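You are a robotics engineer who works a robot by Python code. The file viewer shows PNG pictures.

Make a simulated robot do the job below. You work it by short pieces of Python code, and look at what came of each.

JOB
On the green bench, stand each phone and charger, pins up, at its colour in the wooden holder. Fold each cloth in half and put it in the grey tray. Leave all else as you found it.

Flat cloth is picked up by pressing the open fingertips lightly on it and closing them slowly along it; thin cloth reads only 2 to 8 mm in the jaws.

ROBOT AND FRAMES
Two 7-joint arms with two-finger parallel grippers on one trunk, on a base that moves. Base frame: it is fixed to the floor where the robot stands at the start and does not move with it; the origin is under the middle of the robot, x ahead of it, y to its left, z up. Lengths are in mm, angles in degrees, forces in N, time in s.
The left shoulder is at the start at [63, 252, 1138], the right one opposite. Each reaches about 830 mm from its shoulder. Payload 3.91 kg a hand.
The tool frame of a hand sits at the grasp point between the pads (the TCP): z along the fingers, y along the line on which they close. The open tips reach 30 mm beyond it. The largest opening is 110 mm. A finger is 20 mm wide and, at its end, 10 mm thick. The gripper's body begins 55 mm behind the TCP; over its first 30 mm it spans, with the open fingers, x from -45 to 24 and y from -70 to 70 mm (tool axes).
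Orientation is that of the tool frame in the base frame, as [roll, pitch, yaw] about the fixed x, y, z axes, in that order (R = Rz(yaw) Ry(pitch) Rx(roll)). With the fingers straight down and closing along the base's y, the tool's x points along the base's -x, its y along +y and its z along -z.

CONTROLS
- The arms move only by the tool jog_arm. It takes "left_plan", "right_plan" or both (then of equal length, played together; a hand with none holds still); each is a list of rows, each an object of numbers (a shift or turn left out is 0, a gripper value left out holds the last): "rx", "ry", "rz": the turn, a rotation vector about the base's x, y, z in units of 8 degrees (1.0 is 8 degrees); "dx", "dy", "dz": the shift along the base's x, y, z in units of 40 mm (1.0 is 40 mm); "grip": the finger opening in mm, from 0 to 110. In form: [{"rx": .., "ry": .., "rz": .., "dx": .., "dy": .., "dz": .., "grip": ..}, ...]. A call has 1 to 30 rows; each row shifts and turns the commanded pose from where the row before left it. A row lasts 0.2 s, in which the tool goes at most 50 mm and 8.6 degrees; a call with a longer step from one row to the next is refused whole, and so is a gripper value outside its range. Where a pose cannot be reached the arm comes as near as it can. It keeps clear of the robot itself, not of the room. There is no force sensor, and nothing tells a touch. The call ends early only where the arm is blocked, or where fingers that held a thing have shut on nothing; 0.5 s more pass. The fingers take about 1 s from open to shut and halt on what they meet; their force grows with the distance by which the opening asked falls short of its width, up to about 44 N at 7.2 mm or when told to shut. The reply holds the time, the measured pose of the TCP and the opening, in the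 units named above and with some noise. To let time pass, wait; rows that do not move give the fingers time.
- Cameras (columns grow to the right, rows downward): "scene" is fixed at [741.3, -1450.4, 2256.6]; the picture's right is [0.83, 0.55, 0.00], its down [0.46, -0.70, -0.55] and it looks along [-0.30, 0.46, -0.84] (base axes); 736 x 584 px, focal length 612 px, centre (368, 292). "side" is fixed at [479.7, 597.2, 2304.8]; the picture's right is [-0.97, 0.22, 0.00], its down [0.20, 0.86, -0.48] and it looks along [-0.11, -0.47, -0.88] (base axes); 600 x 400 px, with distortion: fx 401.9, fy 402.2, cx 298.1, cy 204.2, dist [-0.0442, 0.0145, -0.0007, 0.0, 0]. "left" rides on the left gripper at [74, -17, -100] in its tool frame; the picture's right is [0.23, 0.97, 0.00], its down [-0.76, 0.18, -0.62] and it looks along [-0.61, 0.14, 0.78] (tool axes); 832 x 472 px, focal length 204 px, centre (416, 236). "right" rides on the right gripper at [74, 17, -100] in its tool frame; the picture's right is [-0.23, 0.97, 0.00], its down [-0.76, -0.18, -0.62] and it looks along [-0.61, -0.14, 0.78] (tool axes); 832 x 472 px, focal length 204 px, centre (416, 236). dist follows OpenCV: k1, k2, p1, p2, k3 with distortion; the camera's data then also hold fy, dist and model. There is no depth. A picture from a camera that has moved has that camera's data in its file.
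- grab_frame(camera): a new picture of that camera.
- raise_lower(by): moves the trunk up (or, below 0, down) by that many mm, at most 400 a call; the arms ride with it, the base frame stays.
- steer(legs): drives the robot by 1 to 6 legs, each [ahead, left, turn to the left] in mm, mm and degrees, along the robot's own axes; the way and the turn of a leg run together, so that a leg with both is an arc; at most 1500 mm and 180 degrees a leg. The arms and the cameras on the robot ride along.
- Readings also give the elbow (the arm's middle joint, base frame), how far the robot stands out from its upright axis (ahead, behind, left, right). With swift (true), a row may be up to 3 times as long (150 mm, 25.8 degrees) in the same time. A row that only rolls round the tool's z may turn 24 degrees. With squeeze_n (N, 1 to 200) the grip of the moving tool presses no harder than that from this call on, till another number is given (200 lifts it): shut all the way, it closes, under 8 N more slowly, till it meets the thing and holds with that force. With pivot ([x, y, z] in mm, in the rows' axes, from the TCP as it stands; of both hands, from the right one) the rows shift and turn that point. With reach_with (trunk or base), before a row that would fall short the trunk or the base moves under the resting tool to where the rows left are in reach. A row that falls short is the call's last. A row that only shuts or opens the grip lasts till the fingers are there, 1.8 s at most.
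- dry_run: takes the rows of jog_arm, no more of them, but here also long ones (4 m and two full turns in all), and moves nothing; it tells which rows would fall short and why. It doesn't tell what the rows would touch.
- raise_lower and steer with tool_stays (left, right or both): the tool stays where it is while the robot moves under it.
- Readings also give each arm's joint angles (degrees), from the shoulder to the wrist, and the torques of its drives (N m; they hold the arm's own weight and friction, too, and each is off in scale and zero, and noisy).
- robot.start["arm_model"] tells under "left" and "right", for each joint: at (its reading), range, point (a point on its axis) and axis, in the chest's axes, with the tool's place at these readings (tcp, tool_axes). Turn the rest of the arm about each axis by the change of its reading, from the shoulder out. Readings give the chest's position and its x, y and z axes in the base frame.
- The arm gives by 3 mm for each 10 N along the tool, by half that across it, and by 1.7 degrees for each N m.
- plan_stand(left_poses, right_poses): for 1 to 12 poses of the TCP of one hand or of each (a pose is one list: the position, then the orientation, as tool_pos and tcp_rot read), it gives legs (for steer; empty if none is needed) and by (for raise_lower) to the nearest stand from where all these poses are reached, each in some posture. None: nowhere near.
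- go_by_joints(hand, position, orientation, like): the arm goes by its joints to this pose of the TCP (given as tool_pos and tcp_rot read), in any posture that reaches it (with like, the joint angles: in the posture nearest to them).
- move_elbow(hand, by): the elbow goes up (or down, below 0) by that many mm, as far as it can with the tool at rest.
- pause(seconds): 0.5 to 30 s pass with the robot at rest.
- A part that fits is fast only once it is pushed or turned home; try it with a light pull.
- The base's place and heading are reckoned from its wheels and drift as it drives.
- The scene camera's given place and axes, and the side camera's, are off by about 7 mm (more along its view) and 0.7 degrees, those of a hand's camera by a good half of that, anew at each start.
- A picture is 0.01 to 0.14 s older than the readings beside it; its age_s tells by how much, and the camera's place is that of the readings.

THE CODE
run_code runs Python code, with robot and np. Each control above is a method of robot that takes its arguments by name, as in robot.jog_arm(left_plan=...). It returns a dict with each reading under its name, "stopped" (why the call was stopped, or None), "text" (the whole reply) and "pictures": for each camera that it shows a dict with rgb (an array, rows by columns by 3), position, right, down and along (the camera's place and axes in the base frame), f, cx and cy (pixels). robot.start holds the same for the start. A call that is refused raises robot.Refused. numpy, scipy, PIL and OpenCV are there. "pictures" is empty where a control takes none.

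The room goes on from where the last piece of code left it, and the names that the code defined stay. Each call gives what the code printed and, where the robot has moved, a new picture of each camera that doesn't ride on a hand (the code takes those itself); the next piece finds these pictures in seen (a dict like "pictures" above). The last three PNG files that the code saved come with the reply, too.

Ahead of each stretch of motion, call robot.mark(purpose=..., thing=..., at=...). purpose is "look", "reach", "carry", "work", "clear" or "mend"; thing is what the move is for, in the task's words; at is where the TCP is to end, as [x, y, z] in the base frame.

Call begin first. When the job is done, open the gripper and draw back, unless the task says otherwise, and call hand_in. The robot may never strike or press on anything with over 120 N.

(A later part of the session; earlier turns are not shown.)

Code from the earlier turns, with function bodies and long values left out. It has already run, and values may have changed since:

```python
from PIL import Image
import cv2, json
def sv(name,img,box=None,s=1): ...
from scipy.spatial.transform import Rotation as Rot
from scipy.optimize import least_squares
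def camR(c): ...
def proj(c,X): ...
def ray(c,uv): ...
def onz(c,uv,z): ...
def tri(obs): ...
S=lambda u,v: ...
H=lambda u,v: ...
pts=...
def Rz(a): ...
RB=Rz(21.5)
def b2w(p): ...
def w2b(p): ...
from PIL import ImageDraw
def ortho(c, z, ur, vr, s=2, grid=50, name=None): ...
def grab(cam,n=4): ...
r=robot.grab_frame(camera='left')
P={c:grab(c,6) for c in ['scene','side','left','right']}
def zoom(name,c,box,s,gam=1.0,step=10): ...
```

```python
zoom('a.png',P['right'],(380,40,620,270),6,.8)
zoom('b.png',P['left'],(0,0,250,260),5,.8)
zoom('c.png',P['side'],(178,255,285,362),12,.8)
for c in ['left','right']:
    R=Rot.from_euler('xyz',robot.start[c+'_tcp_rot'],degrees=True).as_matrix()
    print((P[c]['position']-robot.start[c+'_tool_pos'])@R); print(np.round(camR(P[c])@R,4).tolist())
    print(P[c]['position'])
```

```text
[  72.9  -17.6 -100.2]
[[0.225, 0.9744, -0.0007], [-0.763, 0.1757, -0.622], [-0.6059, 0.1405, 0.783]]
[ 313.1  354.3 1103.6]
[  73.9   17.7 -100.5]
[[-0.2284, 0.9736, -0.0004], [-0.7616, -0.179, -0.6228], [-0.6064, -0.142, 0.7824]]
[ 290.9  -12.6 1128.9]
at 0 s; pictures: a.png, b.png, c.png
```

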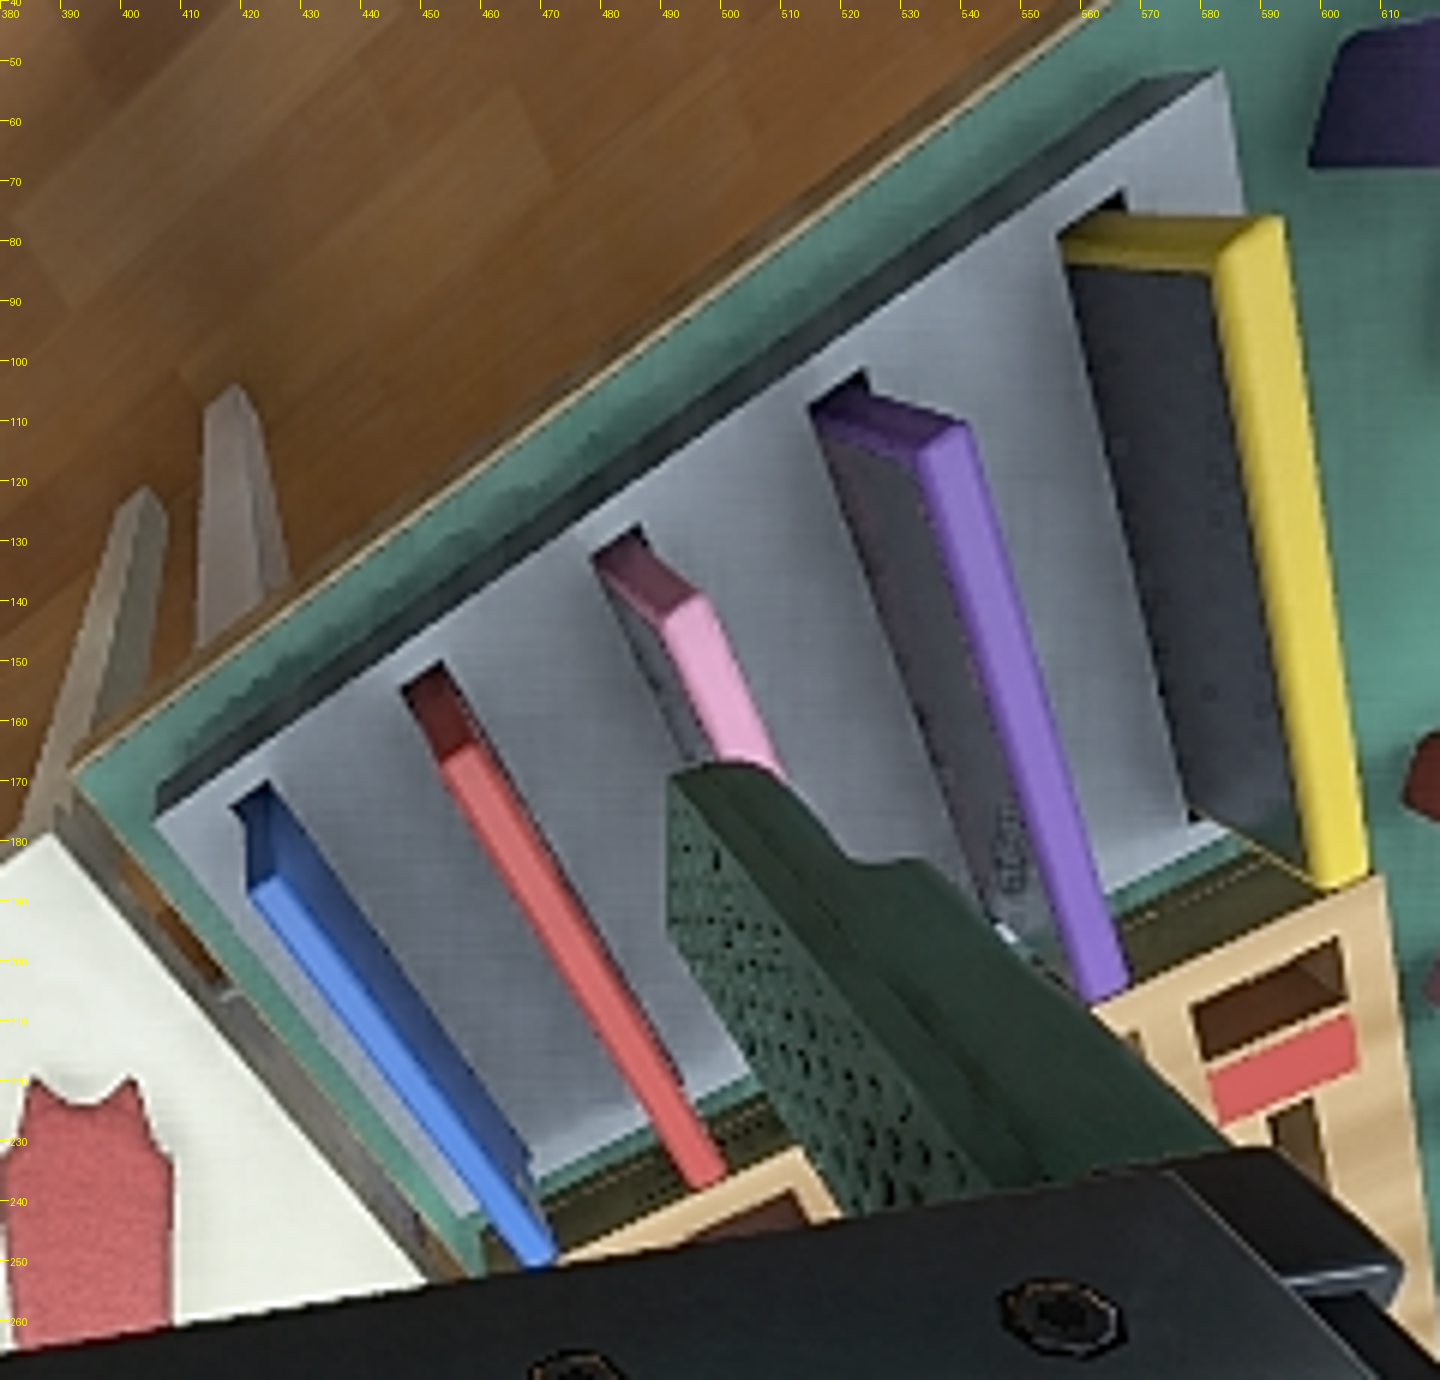

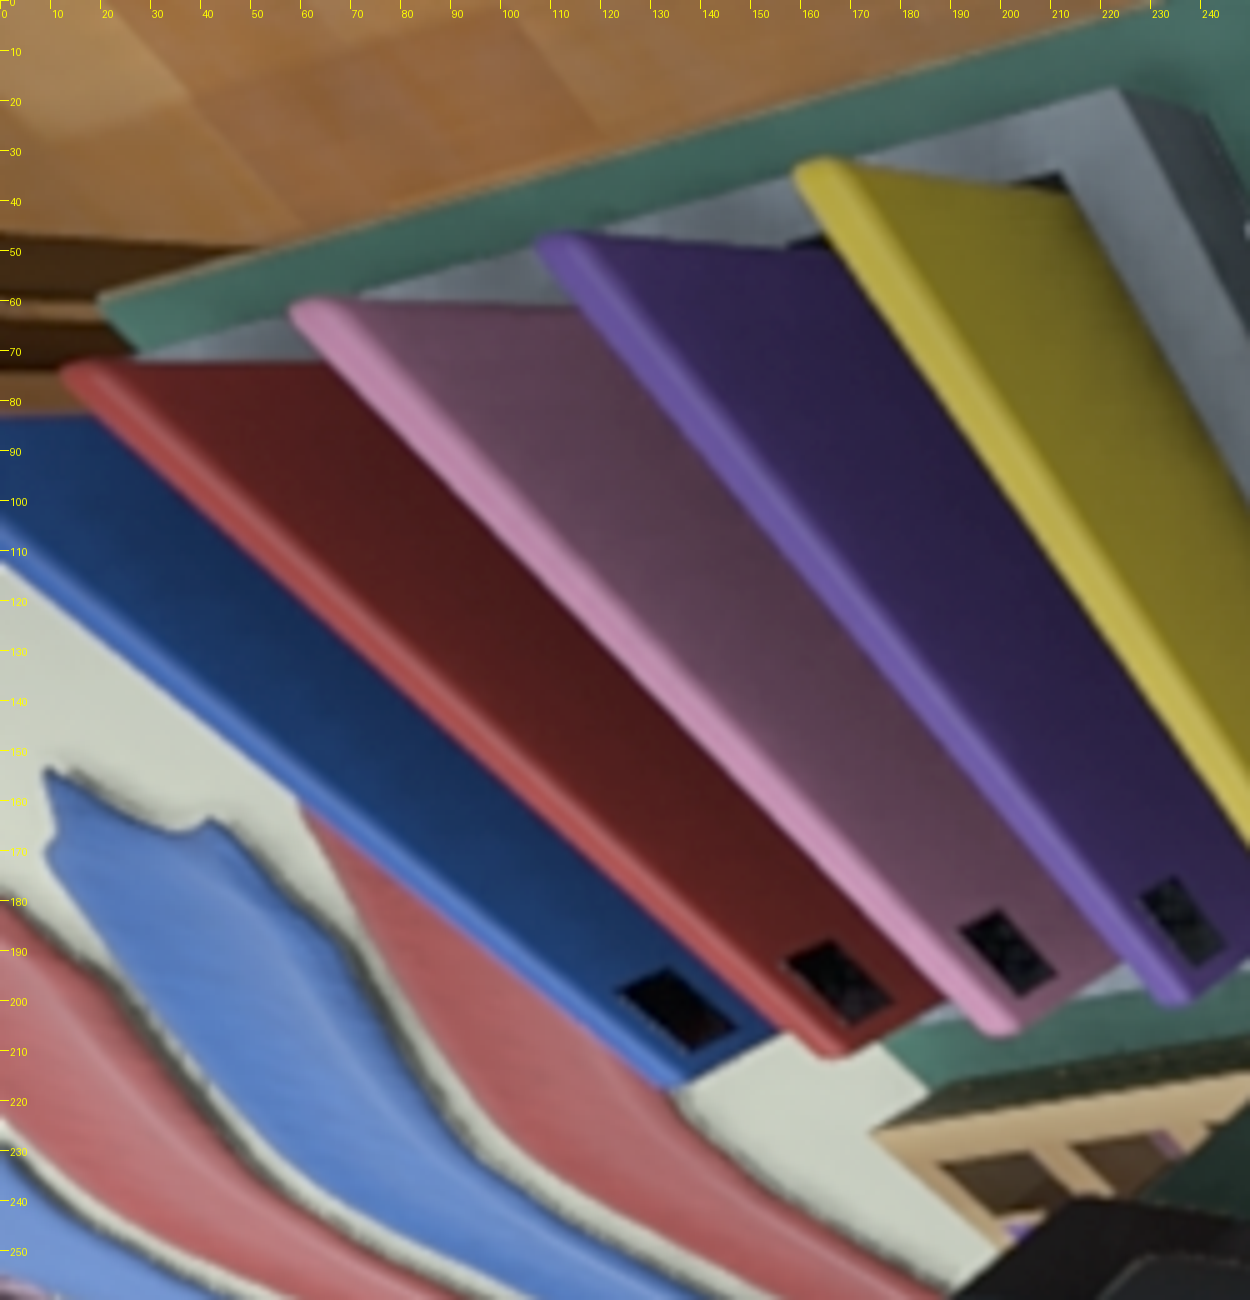

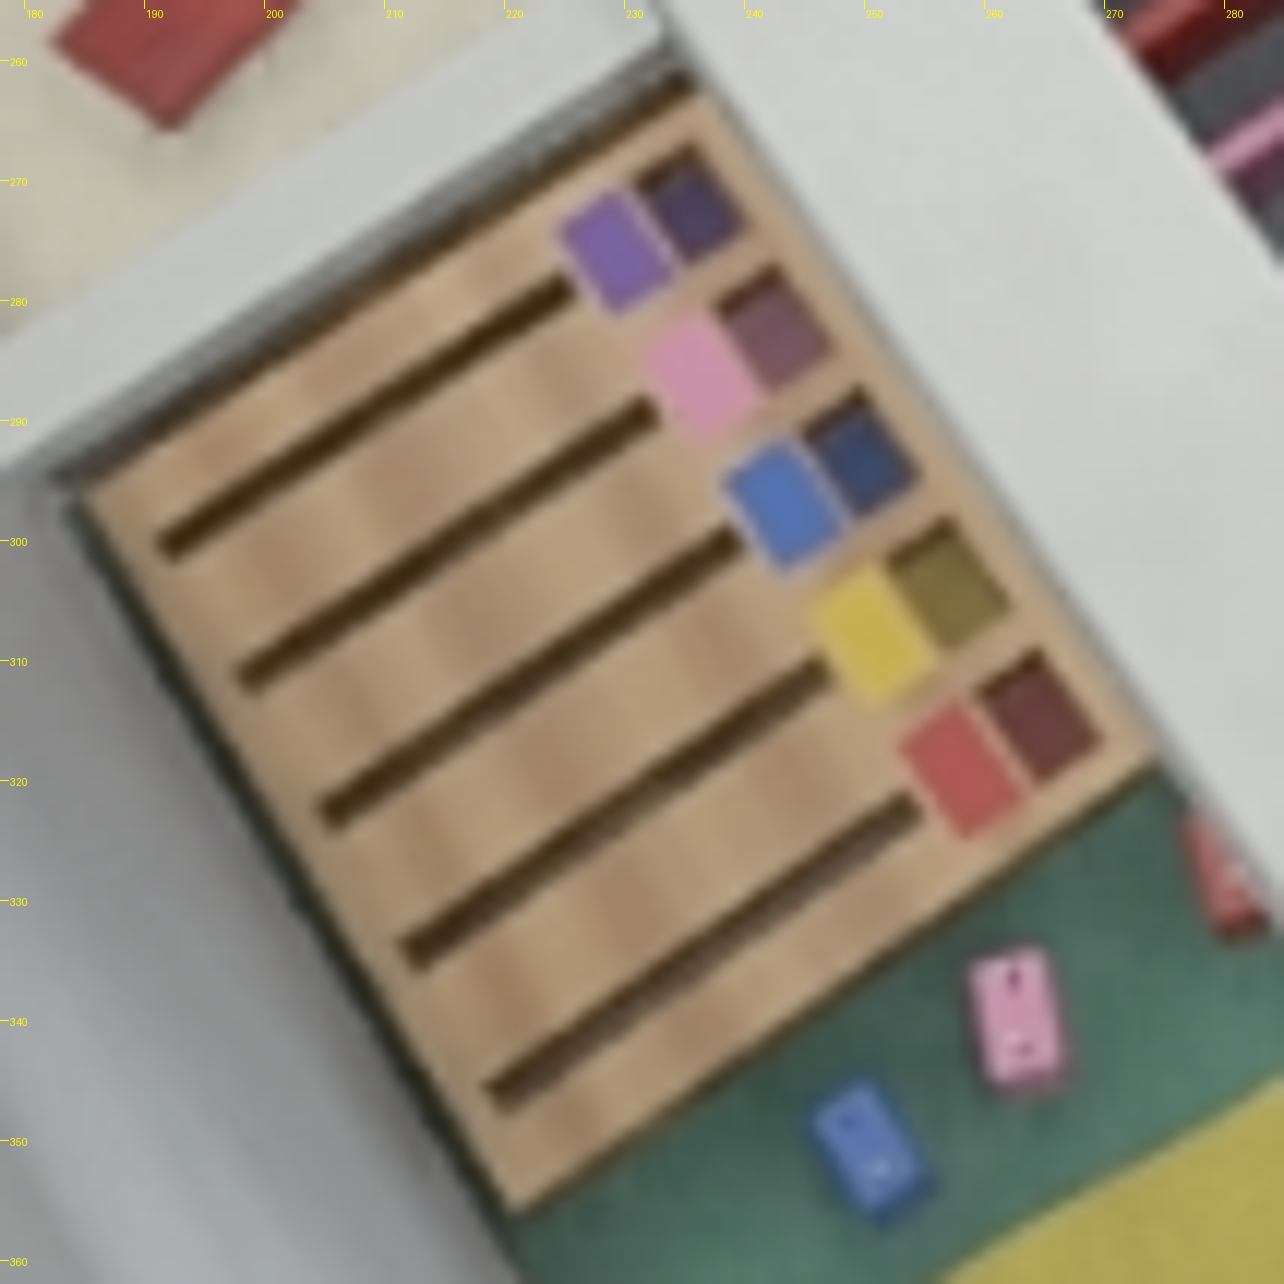

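```python
def Z(box,s): return lambda x,y:(box[0]+x/s,box[1]+y/s)
Ra=Z((380,40),6); Rb=Z((520,20),6); La=Z((0,0),5); Lb=Z((220,10),5); Sc=Z((575,115),12); Si=Z((178,255),12)
M0=dict(th=22.3,zt=796, ru0=350,ru1=520,rv0=37,rv1=-212,rz=825,rsu0=362,rsu1=512,rsv=12,rp=-51,rsw=12,
 hu0=545,hu1=775,hv0=40,hv1=-220,hz=831,hv=12,hp=-51,pu0=557,pu1=583,pw=38,cu0=586,cu1=610,cw=38,su0=613,su1=763,sw=12,bu=335,bv=-230,hth=0,rth=0)
def hpt(m,u,v,z=None):
    a=np.radians(m['hth']);du=u-660;dv=v+85
    return np.array([660+du*np.cos(a)-dv*np.sin(a),-85+du*np.sin(a)+dv*np.cos(a),m['hz'] if z is None else z])
def pt(m,k):
    # k=(kind,i,a,b): a 0 near..1 far, b +1 left..-1 right
    t=k[0]
    if t=='rack': return np.array([m['ru1'] if k[1] else m['ru0'],m['rv0'] if k[2]>0 else m['rv1'],m['rz']])
    if t=='rslot': return np.array([m['rsu1'] if k[2] else m['rsu0'],m['rsv']+m['rp']*k[1]+k[3]*m['rsw']/2,m['rz']])
    if t=='hold': return hpt(m,m['hu1'] if k[1] else m['hu0'],m['hv0'] if k[2]>0 else m['hv1'])
    if t=='bench': return np.array([m['bu'],m['bv'],m['zt']])
    if t in('pock','patch','slot'):
        q={'pock':'p','patch':'c','slot':'s'}[t]
        return hpt(m,m[q+'u0']+k[2]*(m[q+'u1']-m[q+'u0']),m['hv']+m['hp']*k[1]+k[3]*m[q+'w']/2)
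    if t=='tab': return np.array([m[k[1]+'_u'],m[k[1]+'_v'],m['zt']+1])
    if t=='pin':
        n=k[1];a=np.radians(m[n+'_a']);h=k[2]*m['pinsep']/2
        return np.array([m[n+'_u']-h*np.sin(a),m[n+'_v']+h*np.cos(a),m['pinz1'] if k[3] else m['pinz0']])
    if t=='ctop': return np.array([m[k[1]+'_u'],m[k[1]+'_v'],m['pinz0']])
M0.update(pinsep=19,pinz0=846,pinz1=864)
for n,u,v,a in [('purple',375,80,-20),('yellow',437,90,-90),('red',548,88,-25),('pink',628,88,-20),('blue',682,92,0)]: M0.update({n+'_u':u,n+'_v':v,n+'_a':a})
O=[]
def add(c,k,uv,s=.4): O.append((c,k,np.array(uv),s))
add('right',('rack',0,1),Ra(1222,70));add('right',('rack',0,-1),Ra(153,820));add('right',('rack',1,-1),Ra(465,1217),.7)
for i,(a,b) in enumerate([((1125,190),(1056,236)),((864,368),(807,409)),((639,523),(590,556)),((441,660),(400,688)),((268,780),(229,806))]):
    add('right',('rslot',i,0,1),Ra(*a));add('right',('rslot',i,0,-1),Ra(*b))
add('right',('rslot',0,1,-1),Ra(1190,824));add('right',('hold',0,1),Ra(1381,874))
for k,p in [((0,1),(1338,936)),((0,-1),(1190,1006)),((1,-1),(1203,1062)),((1,1),(1346,998))]: add('right',('pock',0)+k,Ra(*p))
for k,p in [((0,1),(1349,1014)),((0,-1),(1205,1074)),((1,-1),(1216,1126)),((1,1),(1358,1066))]: add('right',('patch',0)+k,Ra(*p))
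add('right',('slot',0,0,1),Ra(1311,1097));add('right',('slot',0,0,-1),Ra(1267,1118));add('right',('bench',),Ra(72,772))
for k,p in [(('rack',0,1),(1119,87)),(('rslot',0,0,1),(1060,173)),(('hold',0,-1),(868,1131)),(('pock',4,0,-1),(938,1164)),(('pock',4,0,1),(1031,1150)),(('pock',3,0,-1),(1069,1144)),(('bench',),(97,298))]: add('left',k,La(*p),.6)
for k,p in [(('rslot',0,1,1),(375,850)),(('patch',0,1,1),(565,1142)),(('patch',0,0,1),(535,1089)),(('patch',0,1,-1),(465,1155)),(('slot',0,0,1),(537,1157)),(('slot',0,0,-1),(507,1162))]: add('left',k,Lb(*p),.5)
for k,p in [((0,1),(133,264)),((1,1),(982,382)),((1,-1),(1030,1078)),((0,-1),(132,950))]: add('scene',('hold',)+k,Sc(*p),.5)
for i,p in enumerate([(335,364),(336,490),(337,621),(340,755),(343,893)]): add('scene',('patch',i,.5,0),Sc(*p),.3)
for i,p in enumerate([(397,373),(397,501),(398,631),(400,765),(404,903)]): add('scene',('slot',i,0,0),Sc(*p))
for i,p in enumerate([(944,452),(955,581),(964,713),(972,850),(984,990)]): add('scene',('slot',i,1,0),Sc(*p))
for k,p in [((1,-1),(80,495)),((1,1),(517,1216)),((0,1),(1160,757))]: add('side',('hold',)+k,Si(*p),.5)
for i,p in enumerate([(616,251),(700,376),(786,507),(872,636),(962,770)]): add('side',('patch',4-i,.5,0),Si(*p),.3)
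for i,p in enumerate([(162,552),(241,685),(324,821),(407,961),(492,1103)]): add('side',('slot',4-i,1,0),Si(*p))
for i,p in enumerate([(570,284),(654,409),(740,536),(828,667),(916,800)]): add('side',('slot',4-i,0,0),Si(*p))
add('side',('ctop','pink'),Si(1017,1015));add('side',('ctop','blue'),Si(865,1140))
for n,t,b in [('purple',[(803,191),(936,157)],[(703,201),(825,170)]),('yellow',[(988,341),(962,460)],[(882,344),(860,457)]),('red',[(810,975),(906,950)],[(743,950),(833,928)]),('pink',[(808,1197),(889,1181)],[(748,1165),(829,1151)]),('blue',[(822,1330),(906,1300)],[(769,1296),(848,1267)])]:
    for j in (0,1): add('right',('pin',n,2*j-1,1),Rb(*t[j]),.6); add('right',('pin',n,2*j-1,0),Rb(*b[j]),.6)
for n,t,b in [('purple',[(155,181),(277,220)],[(222,190),(332,228)]),('yellow',[(426,449),(461,561)],[(463,440),(495,546)]),('red',[(582,1016),(655,1019)],[(602,983),(668,990)]),('pink',[(682,1210),(745,1219)],[(694,1180),(750,1187)])]:
    for j in (0,1): add('left',('pin',n,2*j-1,1),Lb(*t[j]),.6); add('left',('pin',n,2*j-1,0),Lb(*b[j]),.6)
Sd=Z((170,210),5)
for n,ob in {'o_fr':[('scene',S(459,627)),('left',Lb(805,868)),('right',Rb(853,740))],'y_nr':[('left',Lb(849,940)),('right',Rb(883,817)),('side',Sd(577,675))],
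  'o_fl':[('scene',S(472,405)),('left',H(1097,320))],'y_nl':[('scene',S(511,404)),('left',H(1096,356))],'u_nr':[('scene',S(505,375)),('left',H(1138,344))],
  'y_fr':[('scene',S(785,675)),('left',H(815,550)),('side',Sd(346,832))],'u_fr':[('scene',S(768,418)),('left',H(1080,520))],'u_fl':[('scene',S(762,216)),('left',H(1340,496))],'p_fr':[('scene',S(463,380)),('left',H(1142,305))]}.items():
    X=w2b(tri([(P[c],uv) for c,uv in ob])[0]); M0[n+'_u'],M0[n+'_v']=X[:2]
    for c,uv in ob: add(c,('tab',n),uv,.6)
def pert(c,d):
    c2=dict(c); R=camR(c)@Rot.from_rotvec(np.radians(d[3:])).as_matrix().T
    c2['position']=np.array(c['position'])+d[:3]; c2['right'],c2['down'],c2['along']=R; return c2
keys=[k for k in M0 if k not in('rth',)]; cams=['scene','side','left','right']
def unpack(x):
    m=dict(M0); m.update(zip(keys,x[:len(keys)])); return m,{c:pert(P[c],x[len(keys)+6*i:][:6]) for i,c in enumerate(cams)}
def res(x):
    m,C=unpack(x); R=Rz(m['th']); r=[]
    for c,k,uv,s in O: r+=list((proj(C[c],R@pt(m,k))-uv)/s)
    for i,c in enumerate(cams): r+=list(x[len(keys)+6*i:][:6]/(np.array([5,5,5,.45,.45,.45]) if i<2 else np.array([3,3,3,.35,.35,.35])))
    r+=[(m[k]-M0[k])/50 for k in keys]
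    return np.array(r)
sol=least_squares(res,np.r_[[M0[k] for k in keys],np.zeros(24)],loss='soft_l1')
M,C0=unpack(sol.x); print({k:round(v,1) for k,v in M.items()}); print(np.round(sol.x[len(keys):].reshape(4,6),2).tolist())
r=res(sol.x)[:2*len(O)].reshape(-1,2); print(np.sqrt((r**2).mean()))
for o,e in zip(O,r):
    if np.abs(e).max()>2: print(o[0],o[1],e*o[3])
```

```text
{'th': np.float64(22.4), 'zt': np.float64(802.1), 'ru0': np.float64(355.8), 'ru1': np.float64(522.4), 'rv0': np.float64(40.1), 'rv1': np.float64(-208.3), 'rz': np.float64(828.3), 'rsu0': np.float64(363.9), 'rsu1': np.float64(512.7), 'rsv': np.float64(15.5), 'rp': np.float64(-50.0), 'rsw': np.float64(12.0), 'hu0': np.float64(552.8), 'hu1': np.float64(781.7), 'hv0': np.float64(45.9), 'hv1': np.float64(-213.6), 'hz': np.float64(833.8), 'hv': np.float64(15.9), 'hp': np.float64(-49.9), 'pu0': np.float64(567.0), 'pu1': np.float64(590.0), 'pw': np.float64(36.3), 'cu0': np.float64(595.6), 'cu1': np.float64(618.2), 'cw': np.float64(36.8), 'su0': np.float64(623.2), 'su1': np.float64(770.7), 'sw': np.float64(11.7), 'bu': np.float64(339.9), 'bv': np.float64(-225.6), 'hth': np.float64(0.1), 'rth': 0, 'pinsep': np.float64(19.1), 'pinz0': np.float64(848.1), 'pinz1': np.float64(866.1), 'purple_u': np.float64(387.9), 'purple_v': np.float64(83.7), 'purple_a': np.float64(-24.3), 'yellow_u': np.float64(436.3), 'yellow_v': np.float64(99.9), 'yellow_a': np.float64(-97.5), 'red_u': np.float64(556.2), 'red_v': np.float64(87.6), 'red_a': np.float64(-16.6), 'pink_u': np.float64(632.6), 'pink_v': np.float64(88.0), 'pink_a': np.float64(-21.0), 'blue_u': np.float64(688.1), 'blue_v': np.float64(92.6), 'blue_a': np.float64(-0.6), 'o_fr_u': np.float64(548.1), 'o_fr_v': np.float64(134.0), 'y_nr_u': np.float64(575.8), 'y_nr_v': np.float64(141.0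), 'o_fl_u': np.float64(552.9), 'o_fl_v': np.float64(382.0), 'y_nl_u': np.float64(581.3), 'y_nl_v': np.float64(387.8), 'u_nr_u': np.float64(576.7), 'u_nr_v': np.float64(416.7), 'y_fr_u': np.float64(766.6), 'y_fr_v': np.float64(133.8), 'u_fr_u': np.float64(765.8), 'u_fr_v': np.float64(412.9), 'u_fl_u': np.float64(771.9), 'u_fl_v': np.float64(657.5), 'p_fr_u': np.float64(547.0), 'p_fr_v': np.float64(410.8)}
[[0.53, -0.33, 1.77, 0.26, -0.37, 0.17], [1.61, -1.16, -5.01, 0.07, -0.37, -0.42], [-0.8, 1.96, -2.1, -0.05, -0.35, -0.16], [-0.65, -1.3, 3.72, 0.47, -0.03, 0.26]]
0.5095970368175121
at 0 s; pictures: none, as the robot has not moved
```

```python
M={k:float(v) for k,v in M.items()}
RB=Rz(22.4)
DOWN=np.diag([-1.,1,-1])
def Rt(a=0,tilt=0):  # tool down; a = yaw relative to bench; tilt>0 leans fingertips away from camera side
    return RB@Rz(a)@Rot.from_euler('y',-tilt,degrees=True).as_matrix()@DOWN
def pose(p,a=0,tilt=0): return list(map(float,b2w(p)))+list(map(float,Rot.from_matrix(Rt(a,tilt)).as_euler('xyz',degrees=True)))
ph=[pose([438,15,880]),pose([438,-185,880]),pose([697,16,880]),pose([697,-184,880]),pose([697,16,950]),pose([697,-184,950]),pose([438,15,950])]
ch=[pose([388,84,860],-24),pose([436,100,860],-97),pose([688,92,860],0),pose([578,-184,860]),pose([578,16,860])]
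for nm,kw in [('R phones',dict(right_poses=ph)),('L phones',dict(left_poses=ph)),('L ch',dict(left_poses=ch)),('R all',dict(right_poses=ph+ch)),('L all',dict(left_poses=ph+ch)),('R ph L ch',dict(right_poses=ph,left_poses=ch))]:
    try: r=robot.plan_stand(**kw); print(nm,r['text'])
    except Exception as e: print(nm,e)
# lamp above the bench: where its bracket meets the wall
for uv in [(140,315),(37,110)]:
    d=w2b(ray(C0['side'],uv)); p=w2b(C0['side']['position']); print(p+d*(800-p[0])/d[0])
zoom('a.png',P['scene'],(330,0,560,310),4,.7,20)
zoom('b.png',P['side'],(230,80,600,400),3.5,.7,20)
```

```text
R phones legs: [[150.0, 225.0, 0.0]]
by: 0.0
L phones legs: [[75.0, -225.0, 0.0], [0.0, 0.0, -15.0]]
by: -100.0
L ch legs: [[0.0, 0.0, -15.0]]
by: -300.0
R all legs: [[75.0, 225.0, 0.0], [0.0, 0.0, 15.0]]
by: 0.0
L all legs: [[75.0, -75.0, 0.0], [0.0, 0.0, -30.0]]
by: -300.0
R ph L ch legs: None
by: None
[ 800.    84.  1625.3]
[ 800.  -504.4 1598.2]
at 0 s; pictures: scene, side, a.png, b.png
```

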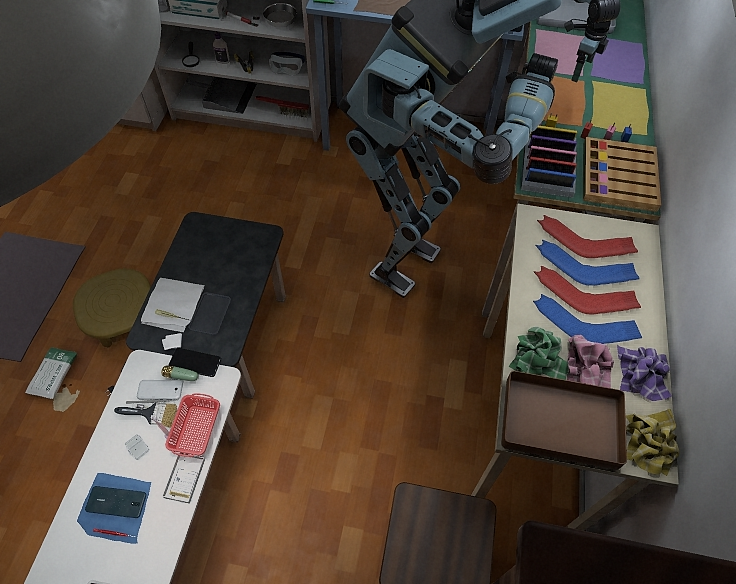

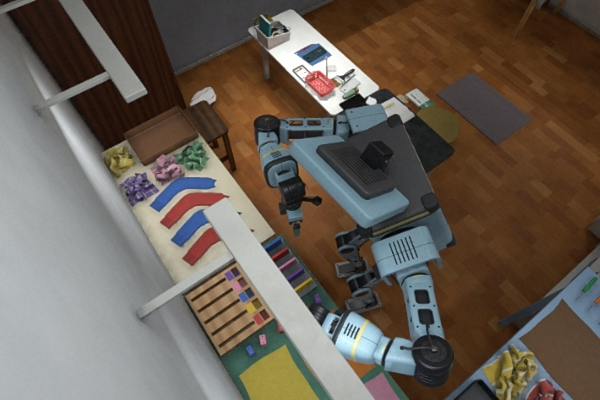

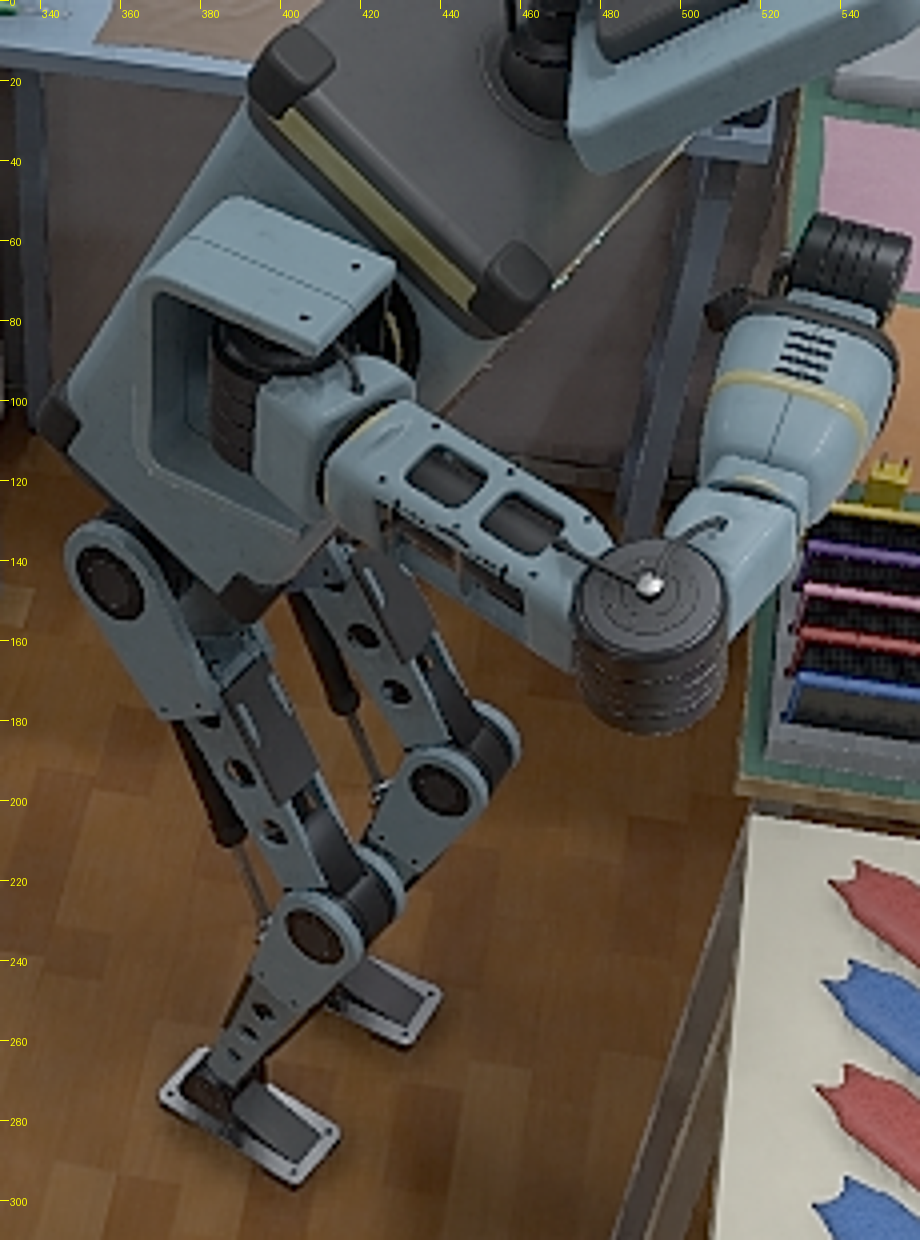

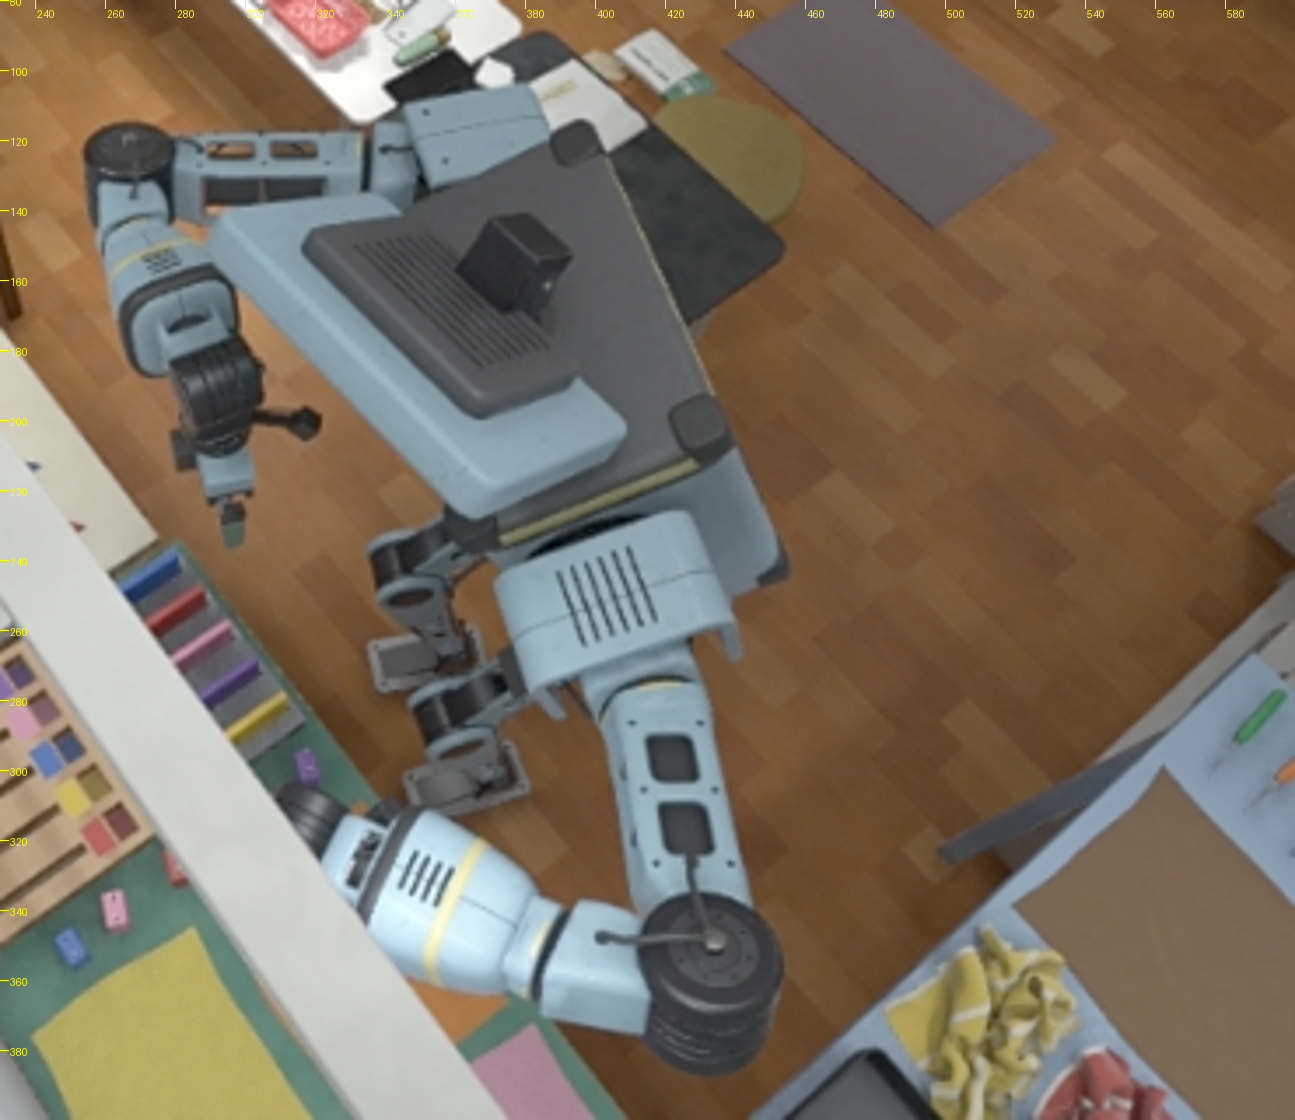

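```python
A=Z((330,0),4);B=Z((230,80),3.5)
def T(*ob): 
    X,e=tri([(C0[c],uv) for c,uv in ob]); return X,w2b(X),e
print('toe R outer',T(('scene',A(295,1183)),('side',B(368,640))))
print('toe L inner?',T(('scene',A(442,992)),('side',B(415,820))))
print('knee R',T(('scene',A(350,915)),('side',B(400,560))))
print('chest front L/R top',T(('scene',A(515,285)),('side',B(400,160))))
print('back R top',T(('scene',A(290,60)),('side',B(575,140))))
print('head R front',T(('scene',A(590,160)),('side',B(215,225))))
for z in (750,800,850):
    print(z,[w2b(onz(C0['side'],uv,z)) for uv in [B(750,1120),B(1255,655)]],[w2b(onz(C0['scene'],uv,z)) for uv in [A(0,55),A(245,80),A(770,155),(307,8)]])
print('blue leg foot',w2b(onz(C0['side'],B(945,855),0)),w2b(onz(C0['scene'],(326,150),0)),w2b(onz(C0['scene'],A(635,545),0)))
print('lamp',[w2b(onz(C0['side'],uv,1620)) for uv in [(204,210),(226,197),(370,400),(330,400)]])
print('bench leg',w2b(onz(C0['right'],Ra(235,385),0)),w2b(onz(C0['right'],Ra(145,487),0)),w2b(onz(C0['scene'],(486,336),0)))
print('tray',[w2b(onz(C0['left'],H(*uv),802)) for uv in [(1487,383)]],[w2b(onz(C0['left'],H(*uv),845)) for uv in [(1535,408),(1663,396)]])
ortho(C0['scene'],802,(-600,900),(-500,1300),.8,100,name='a.png')
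ortho(C0['side'],802,(-600,900),(-500,1300),.8,100,name='b.png')
```

```text
toe R outer (array([  87.9, -164.7,   36. ]), array([  18.5, -185.8,   36. ]), [array([-0., -0.]), array([-0.,  0.])])
toe L inner? (array([ 94.7, 145.9,  39.8]), array([143.2,  98.8,  39.8]), [array([0.7, 0.4]), array([ 0.6, -0.3])])
knee R (array([  90.5, -125.7,  459.8]), array([  35.7, -150.7,  459.8]), [array([-1.4, -0.8]), array([-1.1,  0.5])])
chest front L/R top (array([ 168.3, -198. , 1254.2]), array([  80.1, -247.2, 1254.2]), [array([-8.8, -6.6]), array([-7.7,  4.2])])
back R top (array([  -6.6, -154.3, 1306.4]), array([ -64.9, -140.1, 1306.4]), [array([0.2, 0.2]), array([ 0.2, -0.1])])
head R front (array([ 275.8, -156.5, 1311.9]), array([ 195.3, -249.8, 1311.9]), [array([21. , 11.5]), array([16.8, -9.5])])
750 [array([229.9, 614.6, 750. ]), array([-604.3,  619.2,  750. ])] [array([-479.9,  673.5,  750. ]), array([-221.5,  683.9,  750. ]), array([320.5, 669.6, 750. ]), array([-584.1,  693.3,  750. ])]
800 [array([244.1, 606.7, 800. ]), array([-563.1,  611.1,  800. ])] [array([-459.6,  597.4,  800. ]), array([-209.8,  607.4,  800. ]), array([314.3, 593.6, 800. ]), array([-560.4,  616.4,  800. ])]
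850 [array([258.4, 598.7, 850. ]), array([-521.9,  603. ,  850. ])] [array([-439.3,  521.2,  850. ]), array([-198. ,  530.9,  850. ]), array([308.1, 517.5, 850. ]), array([-536.6,  539.6,  850. ])]
blue leg foot [-518.4  644.9    0. ] [-528.   643.2    0. ] [290.9 920.    0. ]
lamp [array([ 613. ,  -29.7, 1620. ]), array([ 564. ,  -29.4, 1620. ]), array([ 570.3,  408.2, 1620. ]), array([ 620.,  372., 1620.])]
bench leg [ 363.4 -174.6    0. ] [ 378.2 -274.9    0. ] [ 390.2 -291.5    0. ]
tray [array([657.1, 700.3, 802. ])] [array([651.7, 679.5, 845. ]), array([655.2, 758.5, 845. ])]
at 0 s; pictures: a.png, b.png
```

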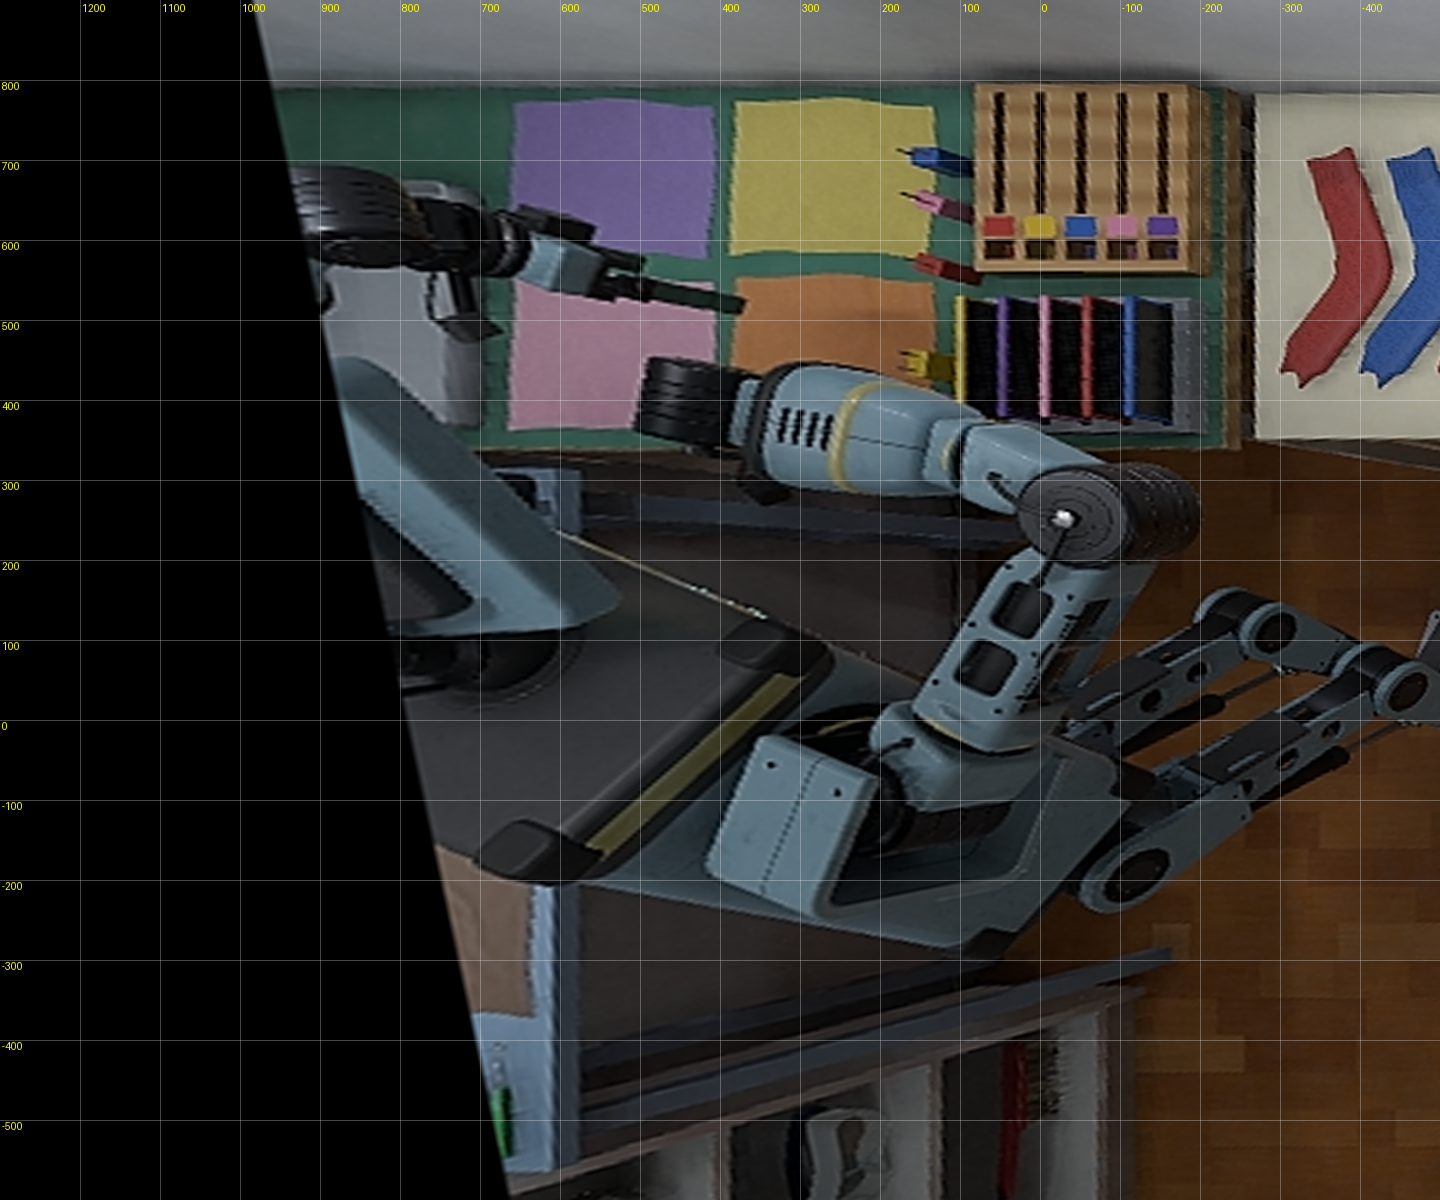

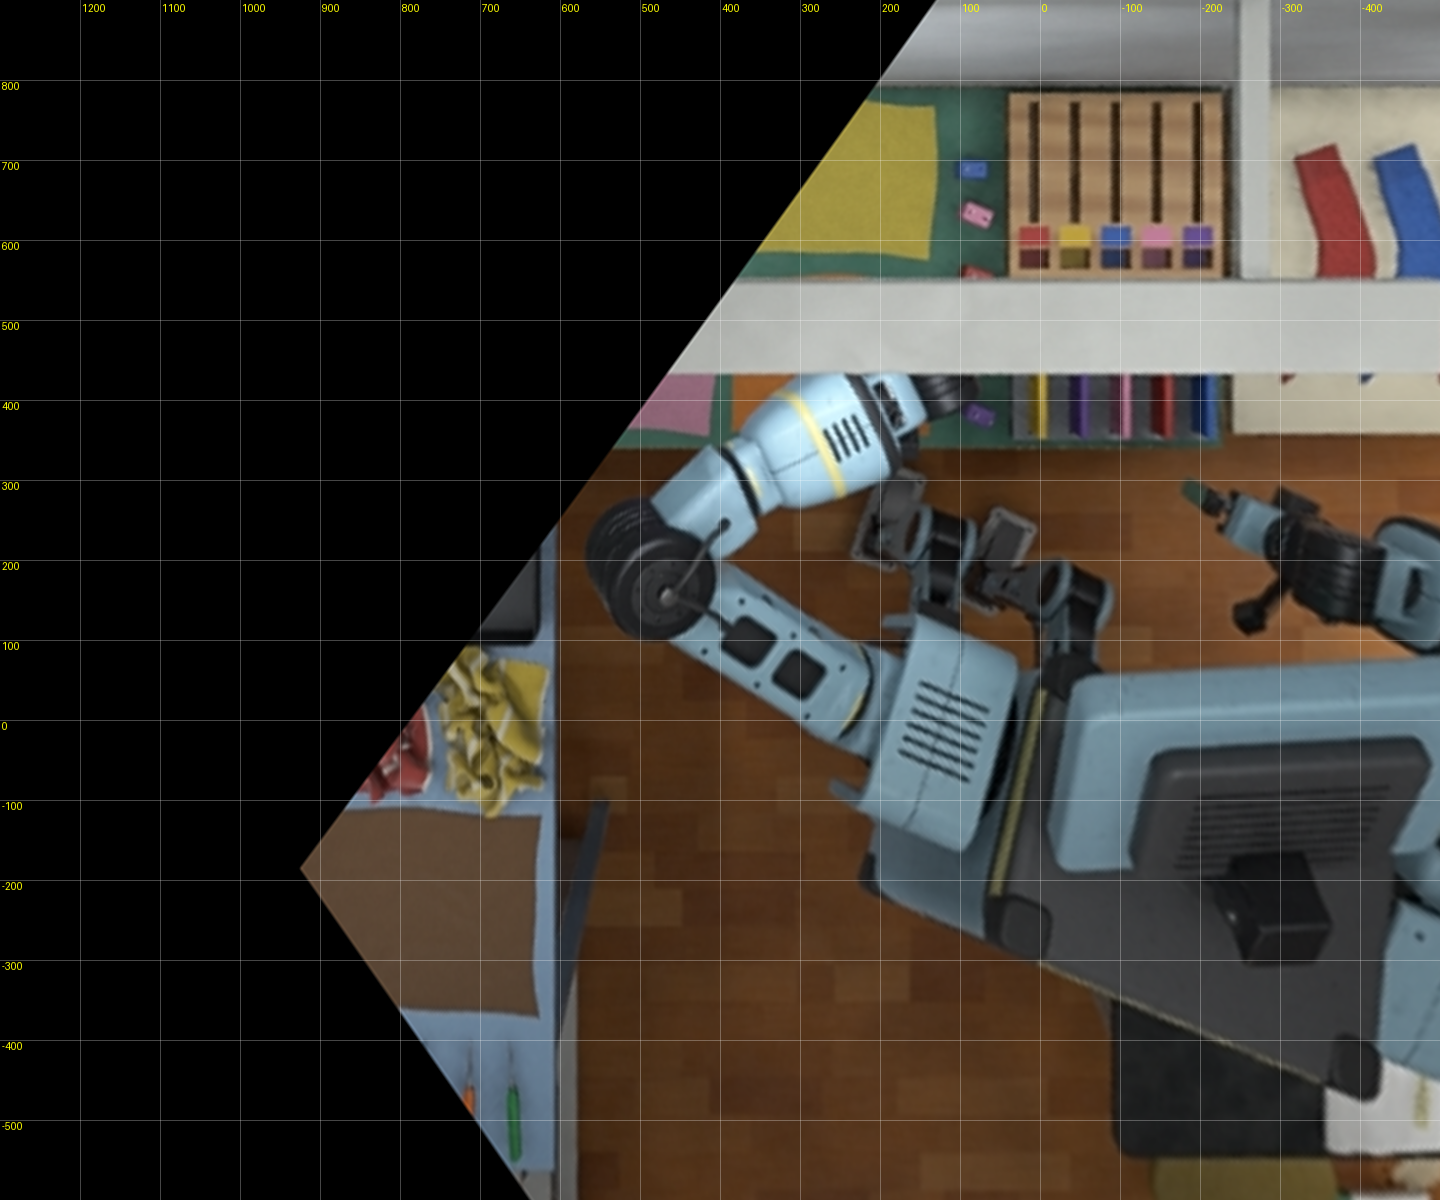

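```python
def mountR(h):
    s=1 if h=='left' else -1
    al=np.array([-0.6062,s*0.1412,0.7827]); al/=np.linalg.norm(al)
    ri=np.array([s*0.2268,0.974,0]); ri-=al*(ri@al); ri/=np.linalg.norm(ri)
    return np.array([ri,np.cross(al,ri),al])
MP={'left':np.array([73.7,-17.2,-100.]),'right':np.array([73.7,17.2,-100.])}
def toolcam(h,rgb=None):
    R=mountR(h); return dict(position=MP[h],right=R[0],down=R[1],along=R[2],f=203.6,cx=416,cy=236,rgb=rgb)
def overlay(name,c,segs,box,s,gam=.7,step=10,col=(255,0,255,200)):
    im=zoom(None,c,box,s,gam,step); d=ImageDraw.Draw(im,'RGBA')
    for a,b in segs:
        if min((np.array([a,b])-c['position'])@camR(c)[2])<5: continue
        p=(proj(c,np.array([a,b]))-box[:2])*s; d.line([tuple(p[0]),tuple(p[1])],fill=col,width=1)
    if name: im.save(name)
    return im
def boxsegs(lo,hi,f=lambda p:p):
    cs=[[lo,hi][i] for i in (0,1)]; out=[]
    for ax in range(3):
        for i in (0,1):
            for j in (0,1):
                a=np.zeros(3);o=[k for k in range(3) if k!=ax]; a[o[0]]=cs[i][o[0]];a[o[1]]=cs[j][o[1]];b=a.copy();a[ax]=lo[ax];b[ax]=hi[ax];out.append((f(a),f(b)))
    return out
fs=boxsegs([-10,55,-30],[10,65,30])+boxsegs([-10,-65,-30],[10,-55,30])
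overlay('a.png',toolcam('right',P['right']['rgb']),fs,(240,150,640,310),4,.55)
overlay('b.png',toolcam('left',P['left']['rgb']),fs,(190,150,590,310),4,.55)
```

```text
at 0 s; pictures: a.png, b.png
```

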